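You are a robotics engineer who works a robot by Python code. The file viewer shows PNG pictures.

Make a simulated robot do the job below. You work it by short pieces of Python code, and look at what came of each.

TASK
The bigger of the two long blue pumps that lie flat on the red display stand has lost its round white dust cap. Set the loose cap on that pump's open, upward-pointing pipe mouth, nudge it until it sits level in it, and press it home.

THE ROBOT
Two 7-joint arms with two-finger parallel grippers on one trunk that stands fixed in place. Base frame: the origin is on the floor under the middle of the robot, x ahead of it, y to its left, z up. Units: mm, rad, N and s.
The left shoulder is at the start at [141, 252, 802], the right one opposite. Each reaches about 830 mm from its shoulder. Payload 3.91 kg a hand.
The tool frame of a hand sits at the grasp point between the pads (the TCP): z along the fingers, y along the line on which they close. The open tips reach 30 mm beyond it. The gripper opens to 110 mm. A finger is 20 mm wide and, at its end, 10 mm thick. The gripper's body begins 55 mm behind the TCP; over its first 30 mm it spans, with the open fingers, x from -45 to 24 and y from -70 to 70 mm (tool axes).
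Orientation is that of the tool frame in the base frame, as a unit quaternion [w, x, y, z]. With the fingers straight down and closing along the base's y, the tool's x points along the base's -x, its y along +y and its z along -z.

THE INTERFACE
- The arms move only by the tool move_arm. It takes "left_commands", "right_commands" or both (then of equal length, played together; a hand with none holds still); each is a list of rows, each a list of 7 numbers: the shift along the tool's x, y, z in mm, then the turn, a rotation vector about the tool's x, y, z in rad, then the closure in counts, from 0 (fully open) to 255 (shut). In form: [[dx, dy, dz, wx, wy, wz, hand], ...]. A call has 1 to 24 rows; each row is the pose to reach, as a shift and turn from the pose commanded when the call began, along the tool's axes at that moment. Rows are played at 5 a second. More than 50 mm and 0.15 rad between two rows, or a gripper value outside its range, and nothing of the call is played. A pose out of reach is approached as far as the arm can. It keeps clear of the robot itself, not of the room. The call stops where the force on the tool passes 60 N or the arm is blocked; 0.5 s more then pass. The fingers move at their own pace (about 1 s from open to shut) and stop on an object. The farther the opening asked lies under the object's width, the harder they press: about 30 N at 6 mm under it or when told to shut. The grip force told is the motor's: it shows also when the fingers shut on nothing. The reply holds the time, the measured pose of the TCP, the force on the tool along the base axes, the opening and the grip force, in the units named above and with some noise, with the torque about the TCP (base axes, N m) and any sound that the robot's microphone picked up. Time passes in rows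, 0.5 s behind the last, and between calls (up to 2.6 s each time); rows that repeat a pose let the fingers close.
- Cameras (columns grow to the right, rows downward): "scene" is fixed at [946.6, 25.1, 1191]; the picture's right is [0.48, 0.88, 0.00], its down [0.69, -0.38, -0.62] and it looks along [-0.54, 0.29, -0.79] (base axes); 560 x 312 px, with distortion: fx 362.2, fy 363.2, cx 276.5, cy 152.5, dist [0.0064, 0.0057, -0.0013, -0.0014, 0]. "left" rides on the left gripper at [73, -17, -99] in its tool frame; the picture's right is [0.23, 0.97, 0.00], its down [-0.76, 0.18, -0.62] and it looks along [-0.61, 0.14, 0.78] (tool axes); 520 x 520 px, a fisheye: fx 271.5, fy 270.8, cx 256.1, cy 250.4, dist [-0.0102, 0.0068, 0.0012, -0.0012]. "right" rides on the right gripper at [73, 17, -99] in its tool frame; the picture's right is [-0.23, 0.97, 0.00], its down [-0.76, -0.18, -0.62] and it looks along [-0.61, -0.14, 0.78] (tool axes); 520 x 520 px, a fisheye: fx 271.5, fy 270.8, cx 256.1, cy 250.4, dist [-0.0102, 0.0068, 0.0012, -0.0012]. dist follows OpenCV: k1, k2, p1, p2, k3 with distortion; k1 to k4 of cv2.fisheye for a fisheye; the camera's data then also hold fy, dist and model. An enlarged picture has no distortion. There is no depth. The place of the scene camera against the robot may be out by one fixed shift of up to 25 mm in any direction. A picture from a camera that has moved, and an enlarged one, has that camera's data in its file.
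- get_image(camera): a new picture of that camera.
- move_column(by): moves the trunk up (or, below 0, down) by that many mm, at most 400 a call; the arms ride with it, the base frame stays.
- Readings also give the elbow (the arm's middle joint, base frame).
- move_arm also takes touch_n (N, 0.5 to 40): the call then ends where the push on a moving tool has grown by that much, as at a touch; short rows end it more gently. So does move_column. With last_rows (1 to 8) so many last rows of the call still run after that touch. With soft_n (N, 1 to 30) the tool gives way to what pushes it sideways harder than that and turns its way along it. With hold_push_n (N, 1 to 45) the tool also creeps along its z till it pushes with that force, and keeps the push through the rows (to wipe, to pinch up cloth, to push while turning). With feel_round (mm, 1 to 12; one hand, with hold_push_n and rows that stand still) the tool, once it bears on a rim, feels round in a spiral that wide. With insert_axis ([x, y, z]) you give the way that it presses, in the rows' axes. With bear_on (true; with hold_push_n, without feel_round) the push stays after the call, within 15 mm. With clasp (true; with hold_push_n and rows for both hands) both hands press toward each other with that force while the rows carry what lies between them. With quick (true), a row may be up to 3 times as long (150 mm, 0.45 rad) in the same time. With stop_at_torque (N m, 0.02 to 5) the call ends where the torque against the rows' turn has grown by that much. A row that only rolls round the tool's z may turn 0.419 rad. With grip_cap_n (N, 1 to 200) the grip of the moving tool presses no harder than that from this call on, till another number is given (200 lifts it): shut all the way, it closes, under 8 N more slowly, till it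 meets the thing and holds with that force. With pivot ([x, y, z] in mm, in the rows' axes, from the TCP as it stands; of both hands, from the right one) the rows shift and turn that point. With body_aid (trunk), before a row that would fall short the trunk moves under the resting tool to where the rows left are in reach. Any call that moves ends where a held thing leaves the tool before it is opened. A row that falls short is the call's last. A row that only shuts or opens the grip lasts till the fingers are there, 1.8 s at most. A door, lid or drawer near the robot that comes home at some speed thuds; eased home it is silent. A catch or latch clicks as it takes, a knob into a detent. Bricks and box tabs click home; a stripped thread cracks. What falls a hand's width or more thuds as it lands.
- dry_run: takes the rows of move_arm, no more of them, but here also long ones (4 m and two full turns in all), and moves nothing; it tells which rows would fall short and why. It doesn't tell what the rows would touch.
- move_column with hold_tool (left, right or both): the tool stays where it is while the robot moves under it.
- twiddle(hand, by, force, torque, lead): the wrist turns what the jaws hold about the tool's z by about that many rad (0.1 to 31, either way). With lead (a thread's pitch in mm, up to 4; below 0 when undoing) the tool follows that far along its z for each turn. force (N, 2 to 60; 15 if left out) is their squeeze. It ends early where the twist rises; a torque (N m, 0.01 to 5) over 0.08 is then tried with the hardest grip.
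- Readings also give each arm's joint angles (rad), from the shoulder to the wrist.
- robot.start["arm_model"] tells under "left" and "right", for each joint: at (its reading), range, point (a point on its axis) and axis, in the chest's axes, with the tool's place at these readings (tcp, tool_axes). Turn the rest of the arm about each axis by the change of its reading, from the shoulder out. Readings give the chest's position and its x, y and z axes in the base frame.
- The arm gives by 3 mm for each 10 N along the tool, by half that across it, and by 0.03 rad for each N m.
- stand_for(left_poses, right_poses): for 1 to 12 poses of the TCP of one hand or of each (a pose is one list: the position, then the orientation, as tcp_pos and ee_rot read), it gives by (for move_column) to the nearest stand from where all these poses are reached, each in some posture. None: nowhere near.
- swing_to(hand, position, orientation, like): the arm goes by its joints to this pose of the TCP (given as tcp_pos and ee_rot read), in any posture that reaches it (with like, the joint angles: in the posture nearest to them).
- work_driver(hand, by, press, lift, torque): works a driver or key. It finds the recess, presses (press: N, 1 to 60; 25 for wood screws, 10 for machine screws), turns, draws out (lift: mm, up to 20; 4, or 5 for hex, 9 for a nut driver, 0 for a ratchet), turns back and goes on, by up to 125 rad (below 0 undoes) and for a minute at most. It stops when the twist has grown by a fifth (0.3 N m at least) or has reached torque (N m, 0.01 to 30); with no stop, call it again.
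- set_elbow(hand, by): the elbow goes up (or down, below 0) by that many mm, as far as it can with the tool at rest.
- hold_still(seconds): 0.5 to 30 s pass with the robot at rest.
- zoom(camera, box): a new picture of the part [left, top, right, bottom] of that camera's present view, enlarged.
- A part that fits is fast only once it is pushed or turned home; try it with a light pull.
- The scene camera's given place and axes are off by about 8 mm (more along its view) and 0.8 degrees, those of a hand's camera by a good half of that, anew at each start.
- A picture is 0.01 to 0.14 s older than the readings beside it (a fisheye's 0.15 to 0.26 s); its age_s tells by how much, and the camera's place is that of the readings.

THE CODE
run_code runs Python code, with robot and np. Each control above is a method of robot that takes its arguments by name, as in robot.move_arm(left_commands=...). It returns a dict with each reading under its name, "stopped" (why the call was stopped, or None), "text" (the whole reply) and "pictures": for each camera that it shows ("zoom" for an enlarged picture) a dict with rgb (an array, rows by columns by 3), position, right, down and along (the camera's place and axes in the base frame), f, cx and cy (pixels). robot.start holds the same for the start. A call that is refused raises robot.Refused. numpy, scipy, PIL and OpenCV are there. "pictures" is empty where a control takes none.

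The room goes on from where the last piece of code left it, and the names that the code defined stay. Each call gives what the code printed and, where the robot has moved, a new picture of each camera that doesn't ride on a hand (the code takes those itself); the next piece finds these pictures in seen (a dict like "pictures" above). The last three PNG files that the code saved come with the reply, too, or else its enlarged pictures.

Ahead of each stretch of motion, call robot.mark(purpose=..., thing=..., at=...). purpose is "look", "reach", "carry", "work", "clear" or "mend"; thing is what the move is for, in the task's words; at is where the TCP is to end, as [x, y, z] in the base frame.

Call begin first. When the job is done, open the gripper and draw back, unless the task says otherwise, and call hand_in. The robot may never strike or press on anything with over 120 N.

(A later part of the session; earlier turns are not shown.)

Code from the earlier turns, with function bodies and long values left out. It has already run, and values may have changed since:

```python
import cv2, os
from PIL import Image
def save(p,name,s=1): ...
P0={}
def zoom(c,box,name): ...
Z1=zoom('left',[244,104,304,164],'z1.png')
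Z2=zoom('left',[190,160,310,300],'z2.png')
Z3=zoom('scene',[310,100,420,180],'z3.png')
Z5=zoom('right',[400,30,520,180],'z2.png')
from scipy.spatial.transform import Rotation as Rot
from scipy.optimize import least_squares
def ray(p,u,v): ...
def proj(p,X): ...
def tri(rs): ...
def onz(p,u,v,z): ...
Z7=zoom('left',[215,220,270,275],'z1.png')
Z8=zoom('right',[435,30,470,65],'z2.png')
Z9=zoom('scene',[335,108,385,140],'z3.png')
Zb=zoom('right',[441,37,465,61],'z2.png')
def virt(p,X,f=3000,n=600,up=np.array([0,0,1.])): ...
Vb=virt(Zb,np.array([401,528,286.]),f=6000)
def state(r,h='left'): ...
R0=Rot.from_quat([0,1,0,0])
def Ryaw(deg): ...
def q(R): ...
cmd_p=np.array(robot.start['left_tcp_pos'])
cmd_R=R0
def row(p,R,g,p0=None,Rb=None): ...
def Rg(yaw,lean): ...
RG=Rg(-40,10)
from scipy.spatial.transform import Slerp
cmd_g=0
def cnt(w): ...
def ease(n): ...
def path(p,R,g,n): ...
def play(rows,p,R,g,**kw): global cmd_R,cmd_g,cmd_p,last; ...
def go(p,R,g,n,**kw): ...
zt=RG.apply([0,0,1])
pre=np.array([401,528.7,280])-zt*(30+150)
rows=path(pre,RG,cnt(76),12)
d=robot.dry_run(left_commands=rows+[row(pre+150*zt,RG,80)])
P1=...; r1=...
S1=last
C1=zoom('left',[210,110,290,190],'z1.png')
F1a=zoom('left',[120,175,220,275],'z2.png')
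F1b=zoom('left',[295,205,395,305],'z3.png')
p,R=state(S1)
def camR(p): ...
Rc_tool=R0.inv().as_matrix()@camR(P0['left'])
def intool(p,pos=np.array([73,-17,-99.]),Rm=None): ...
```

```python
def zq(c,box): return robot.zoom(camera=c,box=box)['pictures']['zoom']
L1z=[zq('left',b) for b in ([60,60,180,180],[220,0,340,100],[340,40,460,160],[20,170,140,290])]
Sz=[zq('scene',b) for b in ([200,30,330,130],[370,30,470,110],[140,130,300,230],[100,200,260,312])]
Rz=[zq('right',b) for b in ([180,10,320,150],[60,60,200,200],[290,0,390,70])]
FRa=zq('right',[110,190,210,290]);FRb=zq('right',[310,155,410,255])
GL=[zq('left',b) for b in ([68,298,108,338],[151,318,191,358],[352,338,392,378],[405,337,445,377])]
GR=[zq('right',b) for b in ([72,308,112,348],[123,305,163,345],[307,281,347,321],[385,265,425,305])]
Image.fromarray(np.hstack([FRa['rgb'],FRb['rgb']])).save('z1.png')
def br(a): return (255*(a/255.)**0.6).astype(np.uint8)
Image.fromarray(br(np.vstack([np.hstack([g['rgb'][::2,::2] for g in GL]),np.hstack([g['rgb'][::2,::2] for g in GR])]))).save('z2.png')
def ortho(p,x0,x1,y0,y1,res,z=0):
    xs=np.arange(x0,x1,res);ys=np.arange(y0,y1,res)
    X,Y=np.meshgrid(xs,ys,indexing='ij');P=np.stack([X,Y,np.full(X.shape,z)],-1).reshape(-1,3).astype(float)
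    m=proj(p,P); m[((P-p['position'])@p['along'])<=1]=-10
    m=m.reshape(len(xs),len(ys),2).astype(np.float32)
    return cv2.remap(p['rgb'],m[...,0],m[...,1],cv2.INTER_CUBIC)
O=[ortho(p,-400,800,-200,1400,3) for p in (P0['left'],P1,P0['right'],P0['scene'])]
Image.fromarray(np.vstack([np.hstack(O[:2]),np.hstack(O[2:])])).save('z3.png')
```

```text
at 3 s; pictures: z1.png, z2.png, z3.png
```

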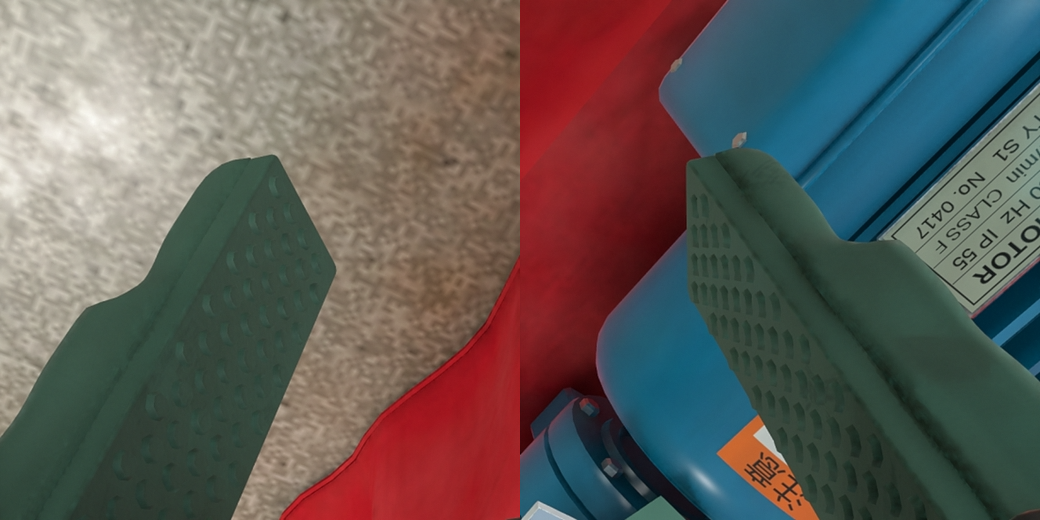

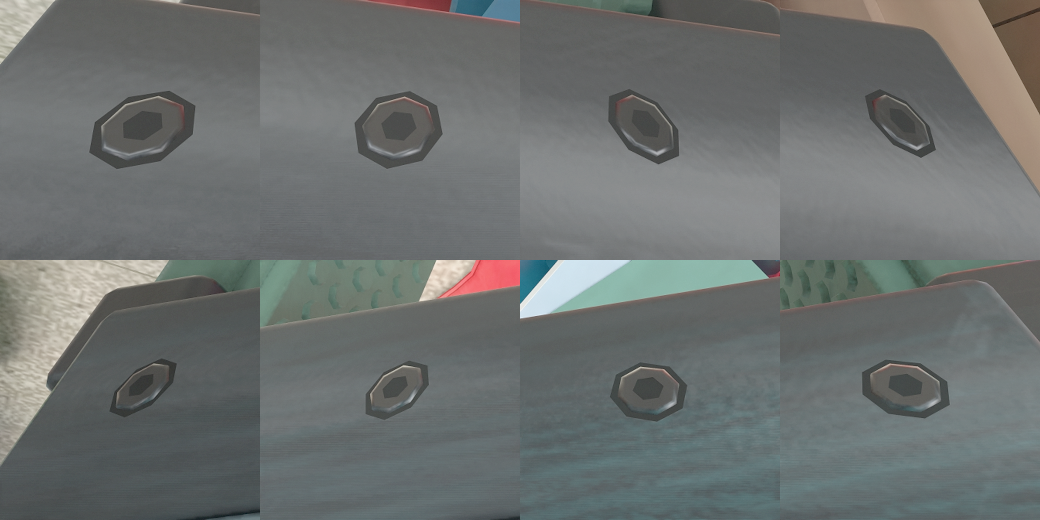

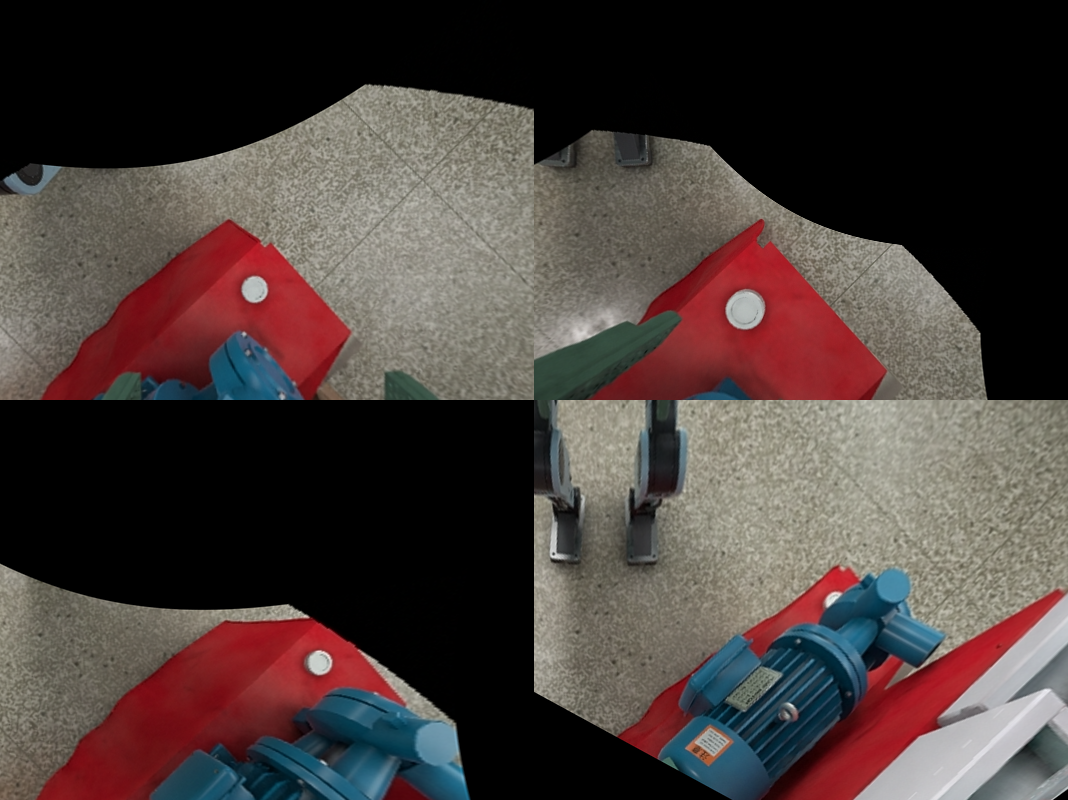

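```python
X0,X1,Y0,Y1,RES=-200,800,-200,1400,2.0
def prep(p):
    o=ortho(p,X0,X1,Y0,Y1,RES).astype(np.float32)
    g=o.mean(2); sat=(o.max(2)-o.min(2))/(o.max(2)+1)
    ok=((g>35)&(sat<0.42)&(o[...,0]>=o[...,2]-6)).astype(np.float32)
    h=cv2.GaussianBlur(g,(0,0),1.0)-cv2.GaussianBlur(g,(0,0),5)
    return h,ok
def fmatch(pa,pb,w=22,s=22,step=36,th=0.45):
    a,oa=prep(pa);b,ob=prep(pb);out=[]
    for i in range(w+s,a.shape[0]-w-s,step):
        for j in range(w+s,a.shape[1]-w-s,step):
            if oa[i-w-5:i+w+5,j-w-5:j+w+5].mean()<0.985 or ob[i-w-5:i+w+5,j-w-5:j+w+5].mean()<0.985: continue
            c=cv2.matchTemplate(b[i-w-s:i+w+s+1,j-w-s:j+w+s+1],a[i-w:i+w+1,j-w:j+w+1],cv2.TM_CCOEFF_NORMED)
            k,l=np.unravel_index(c.argmax(),c.shape)
            if c.max()<th or k in(0,2*s) or l in(0,2*s): continue
            dk=0.5*(c[k-1,l]-c[k+1,l])/(c[k-1,l]-2*c[k,l]+c[k+1,l]);dl=0.5*(c[k,l-1]-c[k,l+1])/(c[k,l-1]-2*c[k,l]+c[k,l+1])
            A=np.array([X0+i*RES,Y0+j*RES,0]);B=A+np.array([k+dk-s,l+dl-s,0])*RES
            out.append((A,B))
    return out
views={'L0':P0['left'],'L1':P1,'R':P0['right'],'S':P0['scene']}
FM={}
ks=list(views)
for i in range(4):
    for j in range(i+1,4):
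        m=fmatch(views[ks[i]],views[ks[j]]);FM[ks[i],ks[j]]=m
        if m: D=np.array([b-a for a,b in m]);print(ks[i],ks[j],len(m),D.mean(0),D.std(0))
def cdir(p,u,v): return camR(p).T@ray(p,u,v)[1]
Rr_tool=R0.inv().as_matrix()@camR(P0['right'])
PT={'cap':[('L0',cdir(Z1,252,285),1),('L1',cdir(C1,259.5,296),1),('R',camR(Zb).T@ray(Vb,293,285)[1],1)],
    'pipe':[('L0',cdir(Z7,254,268),1),('R',cdir(Z5,373,355),3),('S',cdir(Z9,281,146),1)],
    'c1':[('L0',cdir(P0['left'],303,96.5),3),('L1',cdir(P1,234,53.5),3),('R',cdir(Z8,196,220),1),('S',cdir(Z3,135,99),1)],
    'c2':[('L0',cdir(P0['left'],344.5,191),3),('L1',cdir(P1,438,160),3),('R',cdir(Z8,271,476),1)]}
# tool-frame features
TL=[('L',cdir(F1a,369,112),(1,-38.3)),('L',cdir(F1b,171,94),(1,38.3)),('L',cdir(F1b,112,215),(-1,38.3)),
    ('L',cdir(P0['left'],157.9,184.9),(1,-55)),('L',cdir(P0['left'],356.4,225.9),(1,55)),('L',cdir(P0['left'],343.4,251.6),(-1,55)),
    ('R',cdir(FRa,274,154),(1,-55)),('R',cdir(FRa,336,269),(-1,-55)),('R',cdir(FRb,167,161),(1,55)),('R',cdir(FRb,169,297),(-1,55))]
SC=[('L',cdir(GL[i],2*(u-260*i),2*v),i) for i,(u,v) in enumerate([(143,129),(398.5,129.5),(644,126.5),(900.5,123)])]+\
   [('R',cdir(GR[i],2*(u-260*i),2*(v-260)),i) for i,(u,v) in enumerate([(143,388),(397,390),(649,391.5),(906,389)])]
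def vpose(x,k):
    i={'L':0,'R':6,'S':12}[k[0]];p=views[k];Rm=camR(p)
    return p['position']+Rm@x[i:i+3],Rm@Rot.from_rotvec(x[i+3:i+6]).as_matrix()
def tpose(x,k):
    i,Rm,pos=(0,Rc_tool,np.array([73,-17,-99.])) if k=='L' else (6,Rr_tool,np.array([73,17,-99.]))
    return pos+Rm@x[i:i+3],Rm@Rot.from_rotvec(x[i+3:i+6]).as_matrix()
def ang(o,Rm,d,X):
    v=Rm.T@(X-o);return v/np.linalg.norm(v)-d
def res(x,parts=False):
    r={}
    r['prior']=np.r_[x[0:3]/3,x[3:6]/0.005,x[6:9]/3,x[9:12]/0.005,x[12:15]/15,x[15:18]/0.009,(x[18]-10)/0.7,(x[19]-30)/0.7,x[20]/0.5,x[25]/2]
    vp={k:vpose(x,k) for k in views}
    n=26+3*len(PT);e=[]
    for k in views:
        if k!='S':
            vp[k]=(vp[k][0]+x[n:n+3],Rot.from_rotvec(x[n+3:n+6]).as_matrix()@vp[k][1]);e+=[x[n:n+3]/0.7,x[n+3:n+6]/0.002];n+=6
    r['pose']=np.concatenate(e)
    f=[]
    for (a,b),m in FM.items():
        if not m: continue
        Q=[]
        for k,Pp in((a,np.array([t[0] for t in m])),(b,np.array([t[1] for t in m]))):
            d=(Pp-views[k]['position'])@camR(views[k])@vp[k][1].T
            Q.append(vp[k][0]+d*((x[25]-vp[k][0][2])/d[:,2:3]))
        f.append(((Q[0]-Q[1])[:,:2]/0.8).ravel())
    r['floor']=np.concatenate(f)
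    r['pts']=np.concatenate([ang(*vp[k],d,x[26+3*i:29+3*i])/(0.001*s) for i,n_ in enumerate(PT) for k,d,s in PT[n_]])
    r['tips']=np.concatenate([ang(*tpose(x,k),d,np.array([s*x[18],y+np.sign(y)*x[20],x[19]]))/0.003 for k,d,(s,y) in TL])
    ys=[-x[23],-x[24],x[24],x[23]]
    r['scr']=np.concatenate([ang(*tpose(x,k),d,np.array([x[21],ys[i],x[22]]))/0.002 for k,d,i in SC])
    return r if parts else np.concatenate(list(r.values()))
x0=np.r_[np.zeros(18),10,30,0,18,-62,50,28,0,400,527,300,511,497,525,312,560,290,485,715,290,np.zeros(18)]
sol=least_squares(res,x0,loss='soft_l1',x_scale='jac');xs=sol.x
cov=np.linalg.inv(sol.jac.T@sol.jac);sd=np.sqrt(np.diag(cov))
print(xs[:18].reshape(3,6),'\n',sd[:18].reshape(3,6));print(xs[18:26]);print(xs[26:38].reshape(-1,3),sd[26:38].reshape(-1,3));print(xs[38:].reshape(-1,6))
for k,v in res(xs,True).items(): print(k,np.sqrt((v**2).mean()),abs(v).max())
```

```text
L0 L1 36 [-1.1654 -0.9763  0.    ] [1.1851 0.8134 0.    ]
L0 R 23 [ -1.9477 -10.2585   0.    ] [1.7247 1.3482 0.    ]
L0 S 50 [8.3151 3.4221 0.    ] [15.4166  2.7354  0.    ]
L1 R 19 [ 0.4106 -9.179   0.    ] [1.0582 1.1766 0.    ]
L1 S 31 [-3.9187  4.1164  0.    ] [3.5996 3.6117 0.    ]
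R S 16 [-6.0099 10.4966  0.    ] [2.0295 1.8334 0.    ]
[[-0.5235 -5.6373  1.5133 -0.0042 -0.006   0.0012]
 [ 1.671   1.8363 -6.0036  0.0016  0.0057 -0.0005]
 [ 8.9791 13.6351  7.5332  0.0096 -0.0143 -0.0158]] 
 [[0.2989 0.5353 1.6517 0.0021 0.0019 0.0017]
 [0.3557 0.5596 1.7263 0.0022 0.0024 0.0016]
 [2.2693 2.446  2.3519 0.0014 0.0017 0.0018]]
[  9.7581  29.9658   0.7051  23.0849 -63.1522  45.9236  25.2075  -0.4611]
[[395.8073 522.2752 310.1768]
 [507.3439 493.095  527.5774]
 [308.8435 553.4562 299.7493]
 [479.1211 704.9745 301.1138]] [[1.1893 0.88   1.4839]
 [1.4123 0.979  1.7133]
 [1.3289 1.0886 1.7999]
 [1.7143 1.7944 2.279 ]]
[[-0.5415 -0.7888  0.4415  0.0003  0.002  -0.0014]
 [ 0.6859  0.3634 -0.0384 -0.002  -0.0014  0.0007]
 [-0.0773  0.1977 -0.2738  0.0005  0.0002  0.0004]]
prior 1.0104874515843292 2.0011991890003578
pose 0.6218782225771465 1.1268559556385749
floor 0.25261749929669813 1.4020852167636377
pts 0.5505855198342448 1.7507965807807742
tips 0.3476320445090899 0.808747067443466
scr 0.10325271044595592 0.22249636949649154
at 3 s; pictures: none, as the robot has not moved
```

```python
def corr(p,k='L',x=None,dp=None):
    x=xs if x is None else x
    i={'L':0,'R':6,'S':12}[k];Rm=camR(p);d=dict(p)
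    R2=Rm@Rot.from_rotvec(x[i+3:i+6]).as_matrix();o=p['position']+Rm@x[i:i+3]
    if dp is not None: o=o+dp[:3];R2=Rot.from_rotvec(dp[3:]).as_matrix()@R2
    d.update(position=o,right=R2[:,0],down=R2[:,1],along=R2[:,2]);return d
def circ(c,r,n=60):
    t=np.linspace(0,2*np.pi,n,endpoint=False);return np.array(c)+r*np.stack([np.cos(t),np.sin(t),0*t],1)
def over(p,sets,s=2):
    im=cv2.resize(p['rgb'],None,fx=s,fy=s,interpolation=cv2.INTER_CUBIC)
    for P,col in zip(sets,[(255,255,0),(0,255,0),(255,0,255),(0,0,255),(0,255,255)]*3):
        for u,v in proj(p,P): cv2.circle(im,(int(round((u+.5)*s-.5)),int(round((v+.5)*s-.5))),1,col,-1)
    return im
cap=xs[26:29].copy();pipe=xs[29:32].copy()
c1=corr(C1,dp=xs[44:50])
Image.fromarray(over(c1,[circ(cap,16.7),circ(cap,22.2),circ(cap-[0,0,2],24.2),circ(cap-[0,0,11],24.2)])).save('z1.png')
Image.fromarray(over(corr(Z7,dp=xs[38:44]),[circ(pipe,27.8),circ(pipe-[0,0,2],29),circ(pipe-[0,0,40],29)])).save('z2.png')
z2=corr(Z2,dp=xs[38:44]);p1=corr(P1,dp=xs[44:50]);z5=corr(Z5,'R')
ax=np.array([-.7071,.7071,0])
for rs in ([ray(z2,277,48),ray(p1,244,316),ray(z5,323,293)],[ray(z2,277,48),ray(z5,323,293)],[ray(z2,335,112),ray(p1,304,241)],[ray(z2,277,48),ray(p1,244,316)]):
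    X,e=tri(rs);print(X,e,(cap-X)@ax)
```

```text
[440.8869 497.5368 442.3995] [np.float64(15.090031937184628), np.float64(6.684152506563852), np.float64(9.092492806515999)] 49.368281899975756
[439.2782 496.5734 438.5325] [np.float64(11.9577126883403), np.float64(11.957712688340338)] 48.91199047570607
[489.6422 537.2803 347.8758] [np.float64(0.14150459086902262), np.float64(0.14150459086889505)] 55.740565810893486
[430.6566 499.0727 448.1808] [np.float64(9.894431618893437), np.float64(9.89443161889341)] 41.04844638630345
at 3 s; pictures: z1.png, z2.png
```

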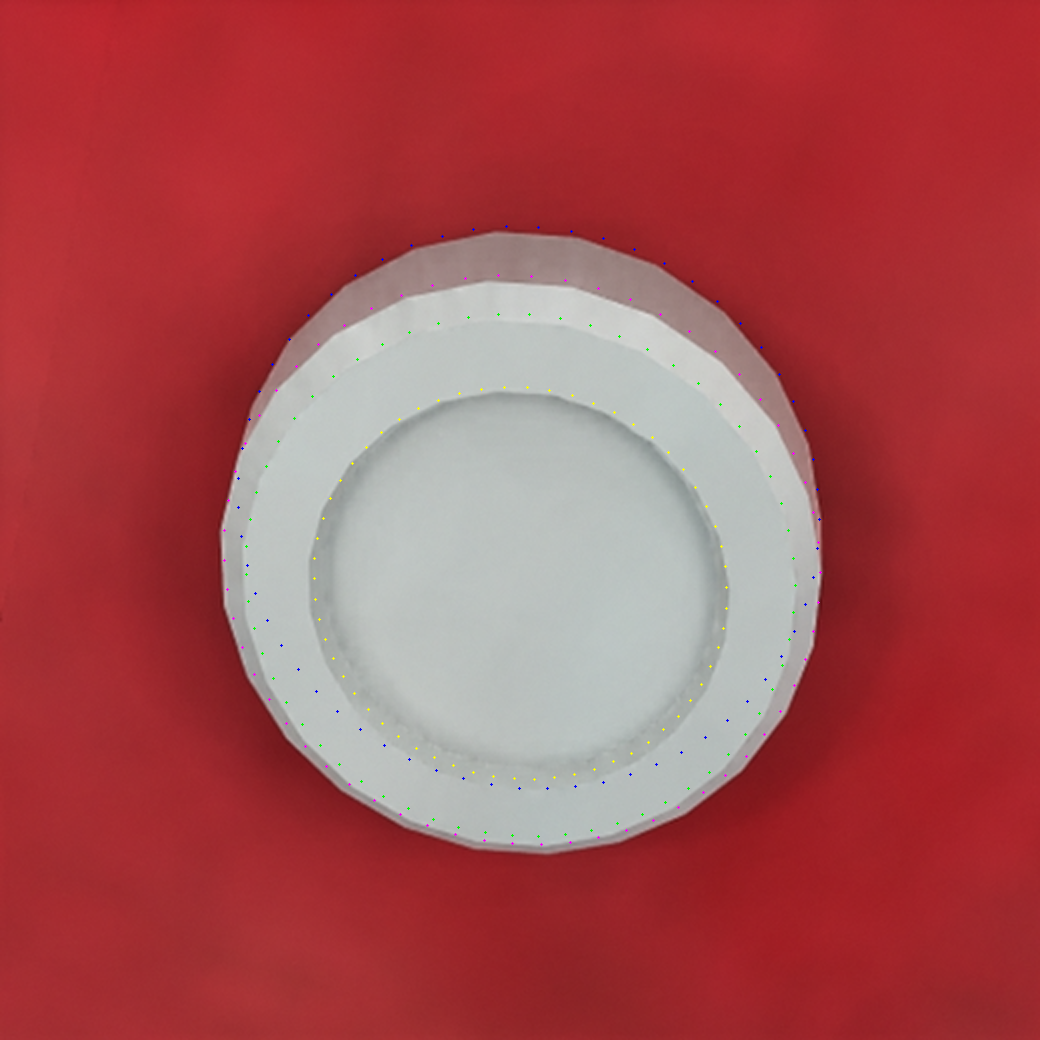

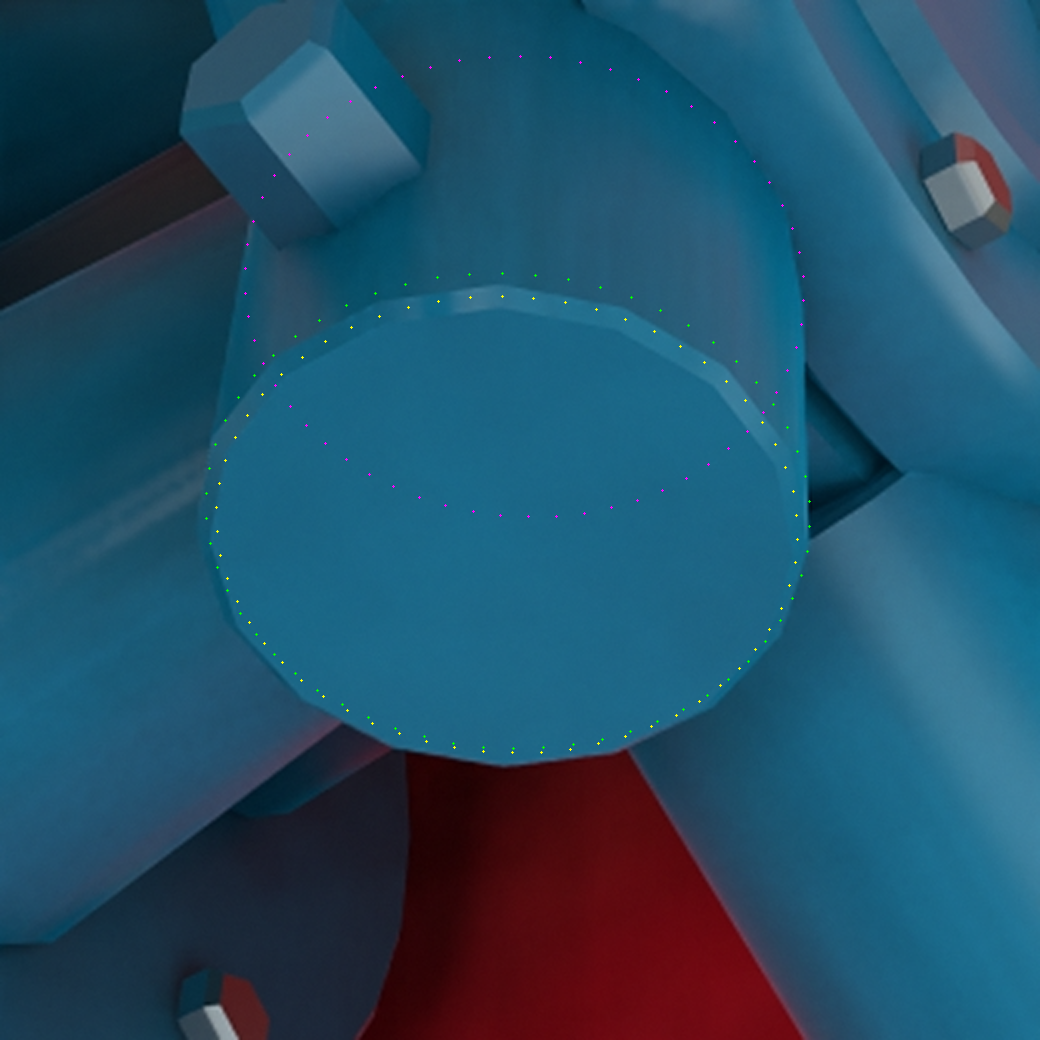

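```python
def campose(p):
    Rm=camR(p)@Rc_tool.T; R=Rot.from_matrix(Rm)
    return p['position']-R.apply([73,-17,-99.]),R
pm,Rm_=campose(P1); print(pm,pm-cmd_p)
off=np.array([2.0,-1.0,0])
grasp=np.array([cap[0]+0.3,cap[1]-0.3,303.0])-30*zt
robot.mark(purpose='reach',thing='the loose white dust cap',at=[float(a) for a in grasp])
go(grasp-12*zt-off,RG,cnt(68),9)
P2=robot.get_image(camera='left')['pictures']['left'];save(P2,'z1.png',2)
C2=zq('left',[165,115,345,295]);save(C2,'z2.png',2)
pm,Rm_=campose(P2); print(pm,pm-cmd_p,(RG.inv()*Rm_).as_rotvec())
Image.fromarray(over(corr(C2),[circ(cap,16.7),circ(cap,22.2),circ(cap-[0,0,2],24.2),circ(cap-[0,0,11],24.2)])).save('z2.png')
```

```text
[378.4557 545.904  456.1235] [ 1.3997 -2.8874 -1.1419]
t: 5.1
left_tcp_pos: [389.3, 528.7, 346.1]
left_ee_rot: [0.082, 0.339, 0.937, -0.031]
left_force: [0.5, 0.3, -0.6]
left_torque: [0.01, 0.02, 0.0]
left_opening: 70.6
left_gripper_force: 0.1
left_joint angles: [-0.527, 1.672, 0.374, 1.738, 1.515, -0.463, -0.461]
left_elbow: [190.6, 581.0, 784.7]
left joints allow a turn about the tool's z of: [2.443, -3.316]
trunk travel left (down, up): [-73.0, 441.0]
chest position: [126.9, -0.0, 816.1]
chest axes: [[0.6918, 0.0, -0.7221], [0.0, 1.0, 0.0], [0.7221, 0.0, 0.6918]]
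[388.4987 527.7094 344.8068] [-0.0217  0.0462  0.4449] [ 0.0055 -0.0014 -0.0022]
at 5 s; pictures: scene, z1.png, z2.png
```

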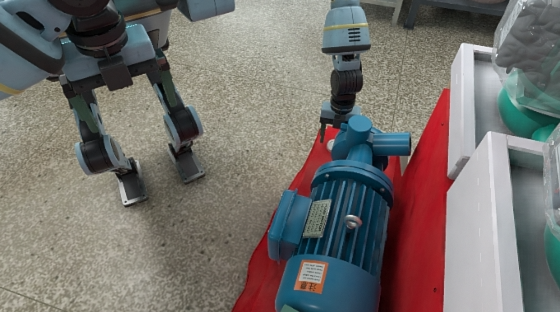

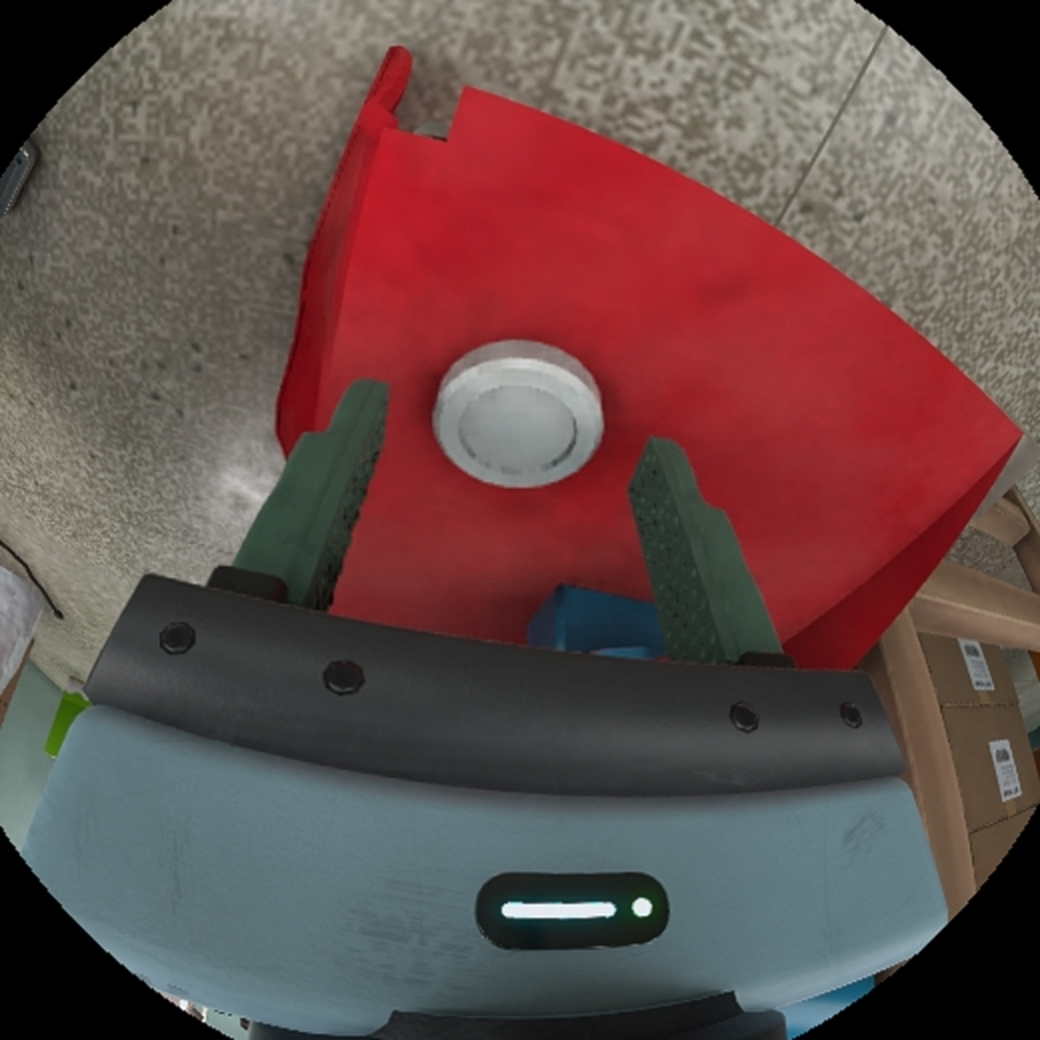

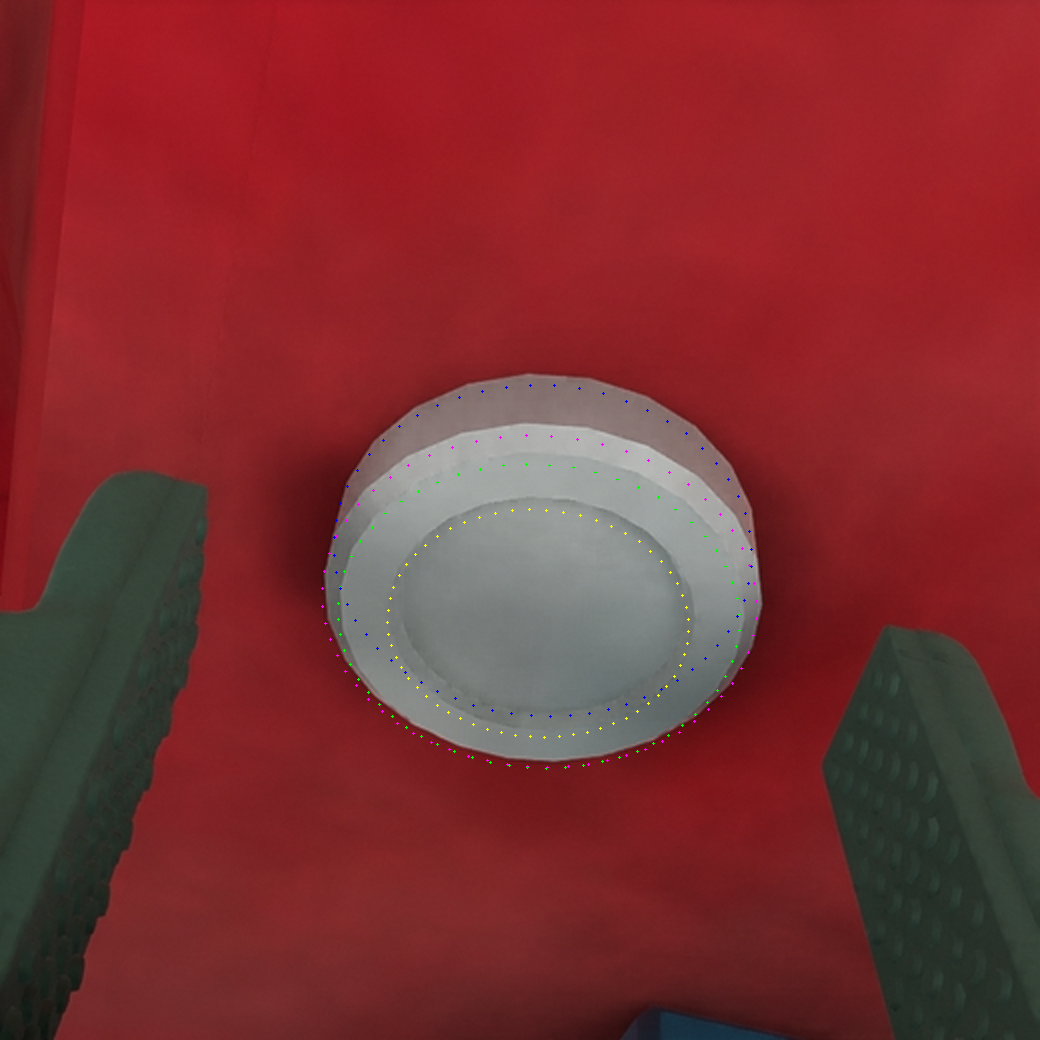

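```python
def sil(p,c,thr=0.33):
    a=cv2.resize(p['rgb'],None,fx=2,fy=2,interpolation=cv2.INTER_CUBIC).astype(float)
    m=(((a.max(2)-a.min(2))/(a.max(2)+1))<thr).astype(np.uint8)
    n,l=cv2.connectedComponents(m);m=(l==l[int(c[1]*2),int(c[0]*2)]).astype(np.uint8)
    ct=max(cv2.findContours(m,cv2.RETR_EXTERNAL,cv2.CHAIN_APPROX_NONE)[0],key=len)[:,0]
    return (ct+.5)/2-.5
DIR=circ([0,0,0],1,40)[:,:2]
def capmodel(c,s=1,R=None):
    P=np.vstack([circ([0,0,0],22.2,90),circ([0,0,-2],24.2,90),circ([0,0,-11],24.2,90)])*s
    return np.array(c)+(P if R is None else R.apply(P))
obs=[(corr(Z1,dp=xs[38:44]),(252,285)),(c1,(260,296)),(corr(C2),(270,305)),(corr(Zb,'R'),(255,270))]
for p,c in obs:
    sp=(sil(p,c,0.45)@DIR.T).max(0)+0.25
    f=least_squares(lambda x:(proj(p,capmodel(x))@DIR.T).max(0)-sp,cap)
    print(f.x,np.sqrt((f.fun**2).mean()))
    if c==(270,305): capT=Rm_.inv().apply(f.x-pm)
print('cap in tool',capT,'rel. tips, base axes',RG.apply(capT-[0,0,30]))
```

```text
[394.3934 521.5462 318.28  ] 0.28879290206265545
[395.2137 522.6353 312.9191] 0.39704223312151865
[394.6327 523.2855 310.4658] 0.24607177281574363
[396.6011 517.3853 316.2158] 0.4091598383880072
cap in tool [-1.4174  0.7429 35.1275] rel. tips, base axes [ 2.2289 -0.9005 -4.8035]
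at 5 s; pictures: none, as the robot has not moved
```

```python
tg=cmd_p+np.array([3.0,-1.4,-13.7])
robot.mark(purpose='reach',thing='the loose white dust cap',at=[float(a) for a in tg])
r=go(tg,RG,cnt(60),4,touch_n=4)
if not r['stopped']:
    play([row(cmd_p,RG,255)],cmd_p,RG,255,grip_cap_n=18)
P3=robot.get_image(camera='left')['pictures']['left']
C3=zq('left',[175,140,335,300]);save(C3,'z2.png',2)
```

```text
t: 6.2
left_tcp_pos: [391.7, 527.2, 331.5]
left_ee_rot: [0.081, 0.338, 0.937, -0.031]
left_force: [0.6, 0.0, -0.1]
left_torque: [-0.04, 0.0, 0.01]
left_opening: 61.2
left_gripper_force: 0.1
left_joint angles: [-0.604, 1.751, 0.372, 1.698, 1.569, -0.375, -0.457]
left_elbow: [211.3, 578.3, 784.5]
left joints allow a turn about the tool's z of: [2.443, -4.363]
trunk travel left (down, up): [-73.0, 441.0]
chest position: [126.8, -0.1, 816.2]
chest axes: [[0.6919, 0.0002, -0.722], [0.0, 1.0, 0.0002], [0.722, -0.0001, 0.6919]]
t: 7.3
left_tcp_pos: [392.5, 526.0, 331.0]
left_ee_rot: [0.081, 0.338, 0.937, -0.031]
left_force: [-0.7, -0.5, 0.9]
left_mean force: [-0.36, 0.05, 0.22]
left_torque: [-0.02, 0.02, 0.0]
left_opening: 47.0
left_gripper_force: 17.0
left_joint angles: [-0.604, 1.752, 0.37, 1.696, 1.567, -0.375, -0.454]
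left_elbow: [214.0, 578.8, 782.6]
left joints allow a turn about the tool's z of: [2.443, -4.363]
trunk travel left (down, up): [-73.0, 441.0]
chest position: [126.9, -0.0, 816.1]
chest axes: [[0.6919, 0.0, -0.722], [0.0, 1.0, 0.0], [0.722, 0.0, 0.6919]]
at 7 s; pictures: scene, z2.png
```

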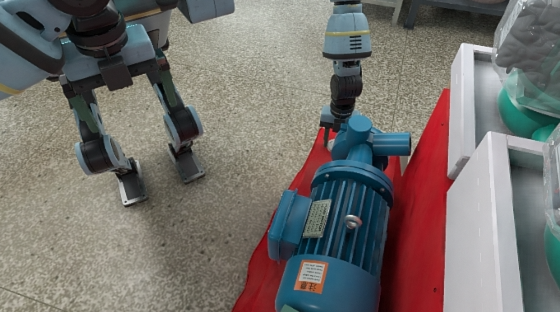

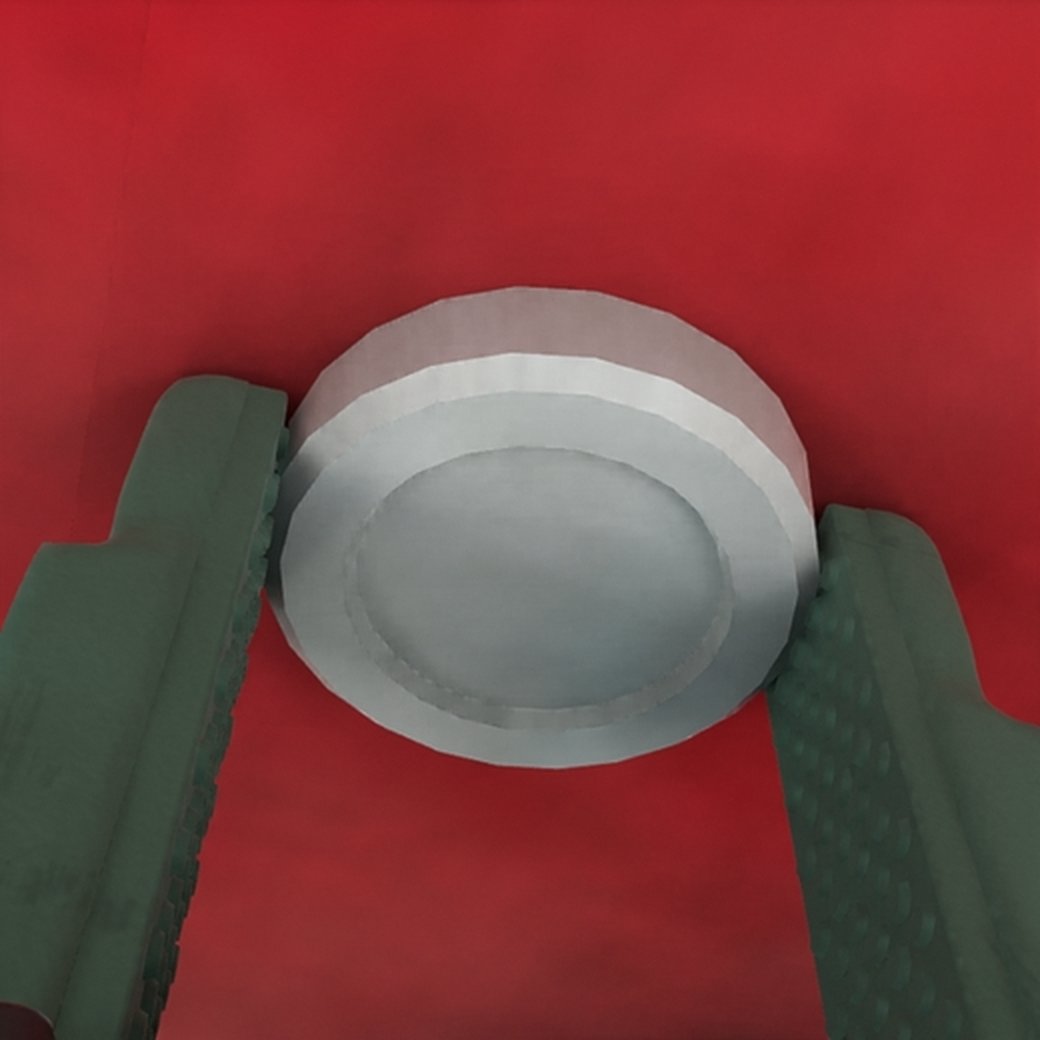

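```python
capoff=np.array([395.4,522.8,309.2])-cmd_p   # cap top centre from commanded TCP
print(capoff)
seat=pipe+np.array([0.6,0,11])-capoff
hover=seat+[0,0,25];print(seat,hover)
B=[cmd_p.copy(),np.array([358,555,585.]),np.array([410,533,630.]),hover]
def bez(B,t): return (1-t)**3*B[0]+3*(1-t)**2*t*B[1]+3*(1-t)*t*t*B[2]+t**3*B[3]
def bezpts(B,n):
    T=np.linspace(0,1,300);P=np.array([bez(B,t) for t in T]);s=np.r_[0,np.cumsum(np.linalg.norm(np.diff(P,axis=0),axis=1))]
    return [bez(B,np.interp(e*s[-1],s,T)) for e in ease(n)]
pts=bezpts(B,16)
ok=True
for p in pts:
    c=p+capoff-[0,0,11];dd=np.linalg.norm((c-pipe)[:2]);face=(c-np.array([489.6,537.3,0]))@ax
    print(c.round(0),round(dd),round(face))
    if c[2]<545 and (dd<75 or face<45): ok=False
rows=[row(p,RG,255) for p in pts]
d=robot.dry_run(left_commands=rows+[row(seat,RG,255)]);print(d['text'],ok)
if ok and 'every row is in reach' in d['text']:
    robot.mark(purpose='carry',thing='the white dust cap',at=[float(a) for a in seat])
    play(rows,hover,RG,255)
    P4=robot.get_image(camera='left')['pictures']['left'];save(P4,'z1.png',2)
    C4=zq('left',[175,120,335,280]);
    Image.fromarray(over(corr(C4),[circ(pipe,27.8),circ(pipe-[0,0,2],29)])).save('z2.png')
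    S4=zq('scene',[325,92,395,137]);save(S4,'z3.png',2)
```

```text
[  3.8796  -3.4632 -21.4619]
[504.0643 496.5583 560.0394] [504.0643 496.5583 585.0394]
[395. 523. 302.] 116 57
[393. 525. 314.] 118 59
[391. 526. 332.] 121 62
[389. 529. 355.] 124 65
[387. 531. 383.] 126 68
[385. 533. 414.] 128 71
[385. 535. 447.] 129 72
[388. 536. 481.] 127 71
[395. 535. 515.] 120 66
[408. 531. 545.] 106 53
[431. 523. 564.] 82 31
[457. 513. 568.] 55 6
[478. 505. 564.] 31 -15
[494. 498. 559.] 14 -31
[504. 494. 554.] 3 -41
[508. 493. 553.] 1 -44
every row is in reach True
t: 10.8
left_tcp_pos: [506.8, 497.4, 582.9]
left_ee_rot: [0.08, 0.338, 0.937, -0.03]
left_force: [0.7, 0.7, -0.5]
left_torque: [0.01, -0.01, -0.02]
left_opening: 47.0
left_gripper_force: 17.5
left_joint angles: [-0.288, 1.611, 0.986, 1.847, 1.628, -1.3, -0.394]
left_elbow: [183.5, 585.6, 804.8]
left joints allow a turn about the tool's z of: [2.618, -3.316]
trunk travel left (down, up): [-73.0, 441.0]
chest position: [126.9, -0.0, 816.3]
chest axes: [[0.6919, 0.0001, -0.722], [0.0, 1.0, 0.0], [0.722, 0.0, 0.6919]]
at 11 s; pictures: scene, z1.png, z2.png, z3.png
```

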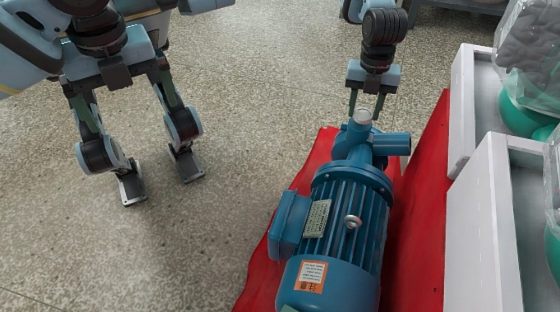

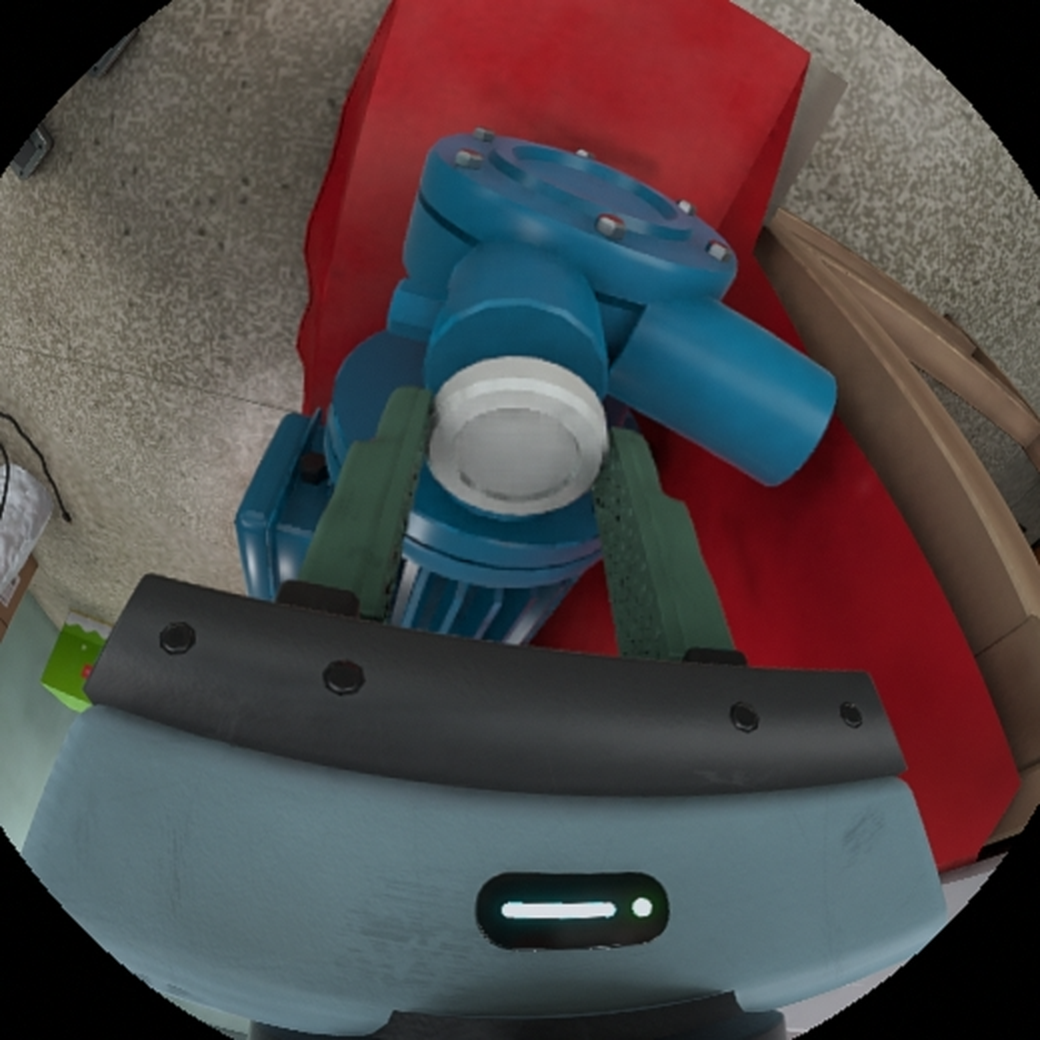

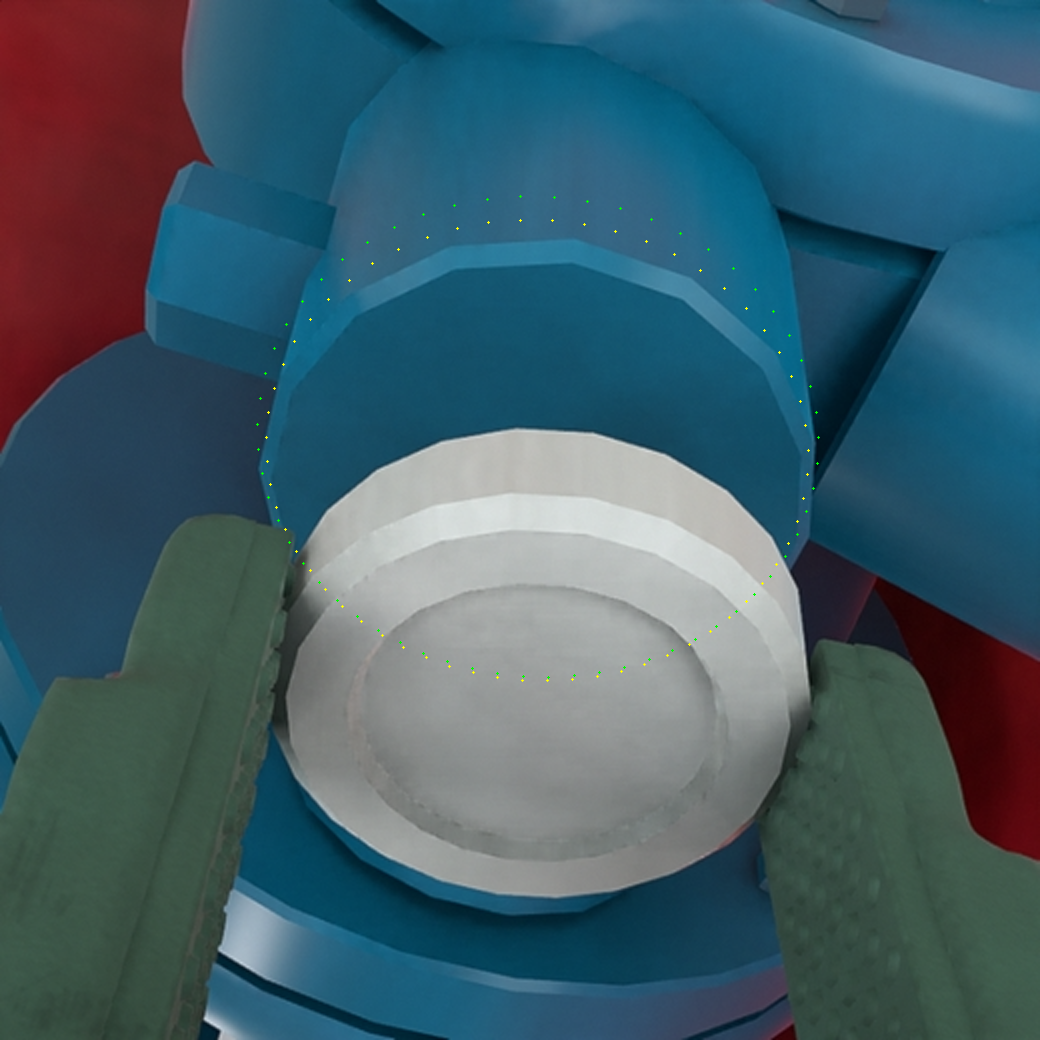

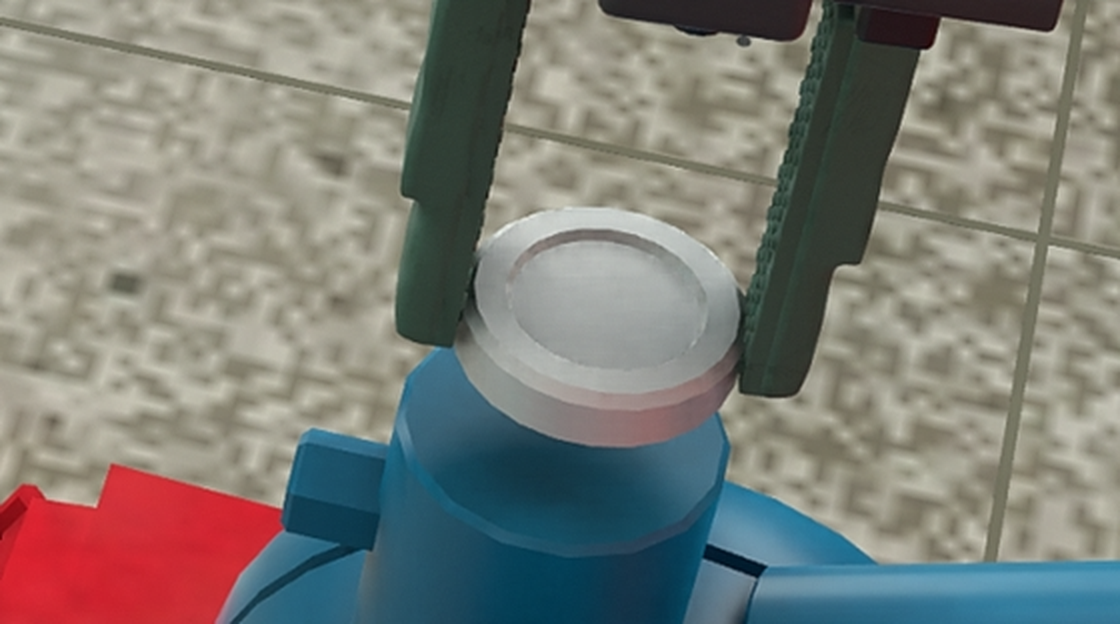

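```python
from scipy.ndimage import map_coordinates
def ngon(c,r,n,ph,sub=(0.25,0.5,0.75),R=None):
    t=ph+np.arange(n+1)*2*np.pi/n;V=r*np.stack([np.cos(t),np.sin(t),0*t],1)
    P=np.array([V[i]*(1-s)+V[i+1]*s for i in range(n) for s in sub])
    return np.array(c)+(P if R is None else R.apply(P))
def h(l): return (np.array(l,float)+.5)/2-.5
c4=corr(C4);z7=corr(Z7,dp=xs[38:44]);z9=corr(Z9,'S');s4=corr(S4,'S')
V4=h([(355,316),(454,269),(574,263),(683,299),(766,372)])
W=np.array([onz(c4,*v,529) for v in V4]);print(W,np.linalg.norm(np.diff(W,axis=0),axis=1),np.degrees(np.arctan2(*np.diff(W,axis=0)[:,[1,0]].T)))
H4=zq('left',[205,145,315,265])
def enh(a,lo,hi): return np.clip((a.astype(float)-lo)/(hi-lo)*255,0,255).astype(np.uint8)
Image.fromarray(enh(H4['rgb'],30,190)).resize((1040,1040),Image.BICUBIC).save('z1.png')
Image.fromarray(enh(Z9['rgb'],30,190)).resize((1120,624),Image.BICUBIC).save('z2.png')
print(campose(P4)[0]-cmd_p,(RG.inv()*campose(P4)[1]).as_rotvec())
```

```text
[[482.9241 486.4755 529.    ]
 [482.873  497.1957 529.    ]
 [487.1174 507.3576 529.    ]
 [494.6471 514.9006 529.    ]
 [505.0094 519.1147 529.    ]] [10.7203 11.0126 10.658  11.1864] [90.2731 67.3308 45.0507 22.1301]
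[ 2.4574  0.1119 -0.6546] [ 0.0037 -0.0009 -0.0036]
at 11 s; pictures: z1.png, z2.png
```

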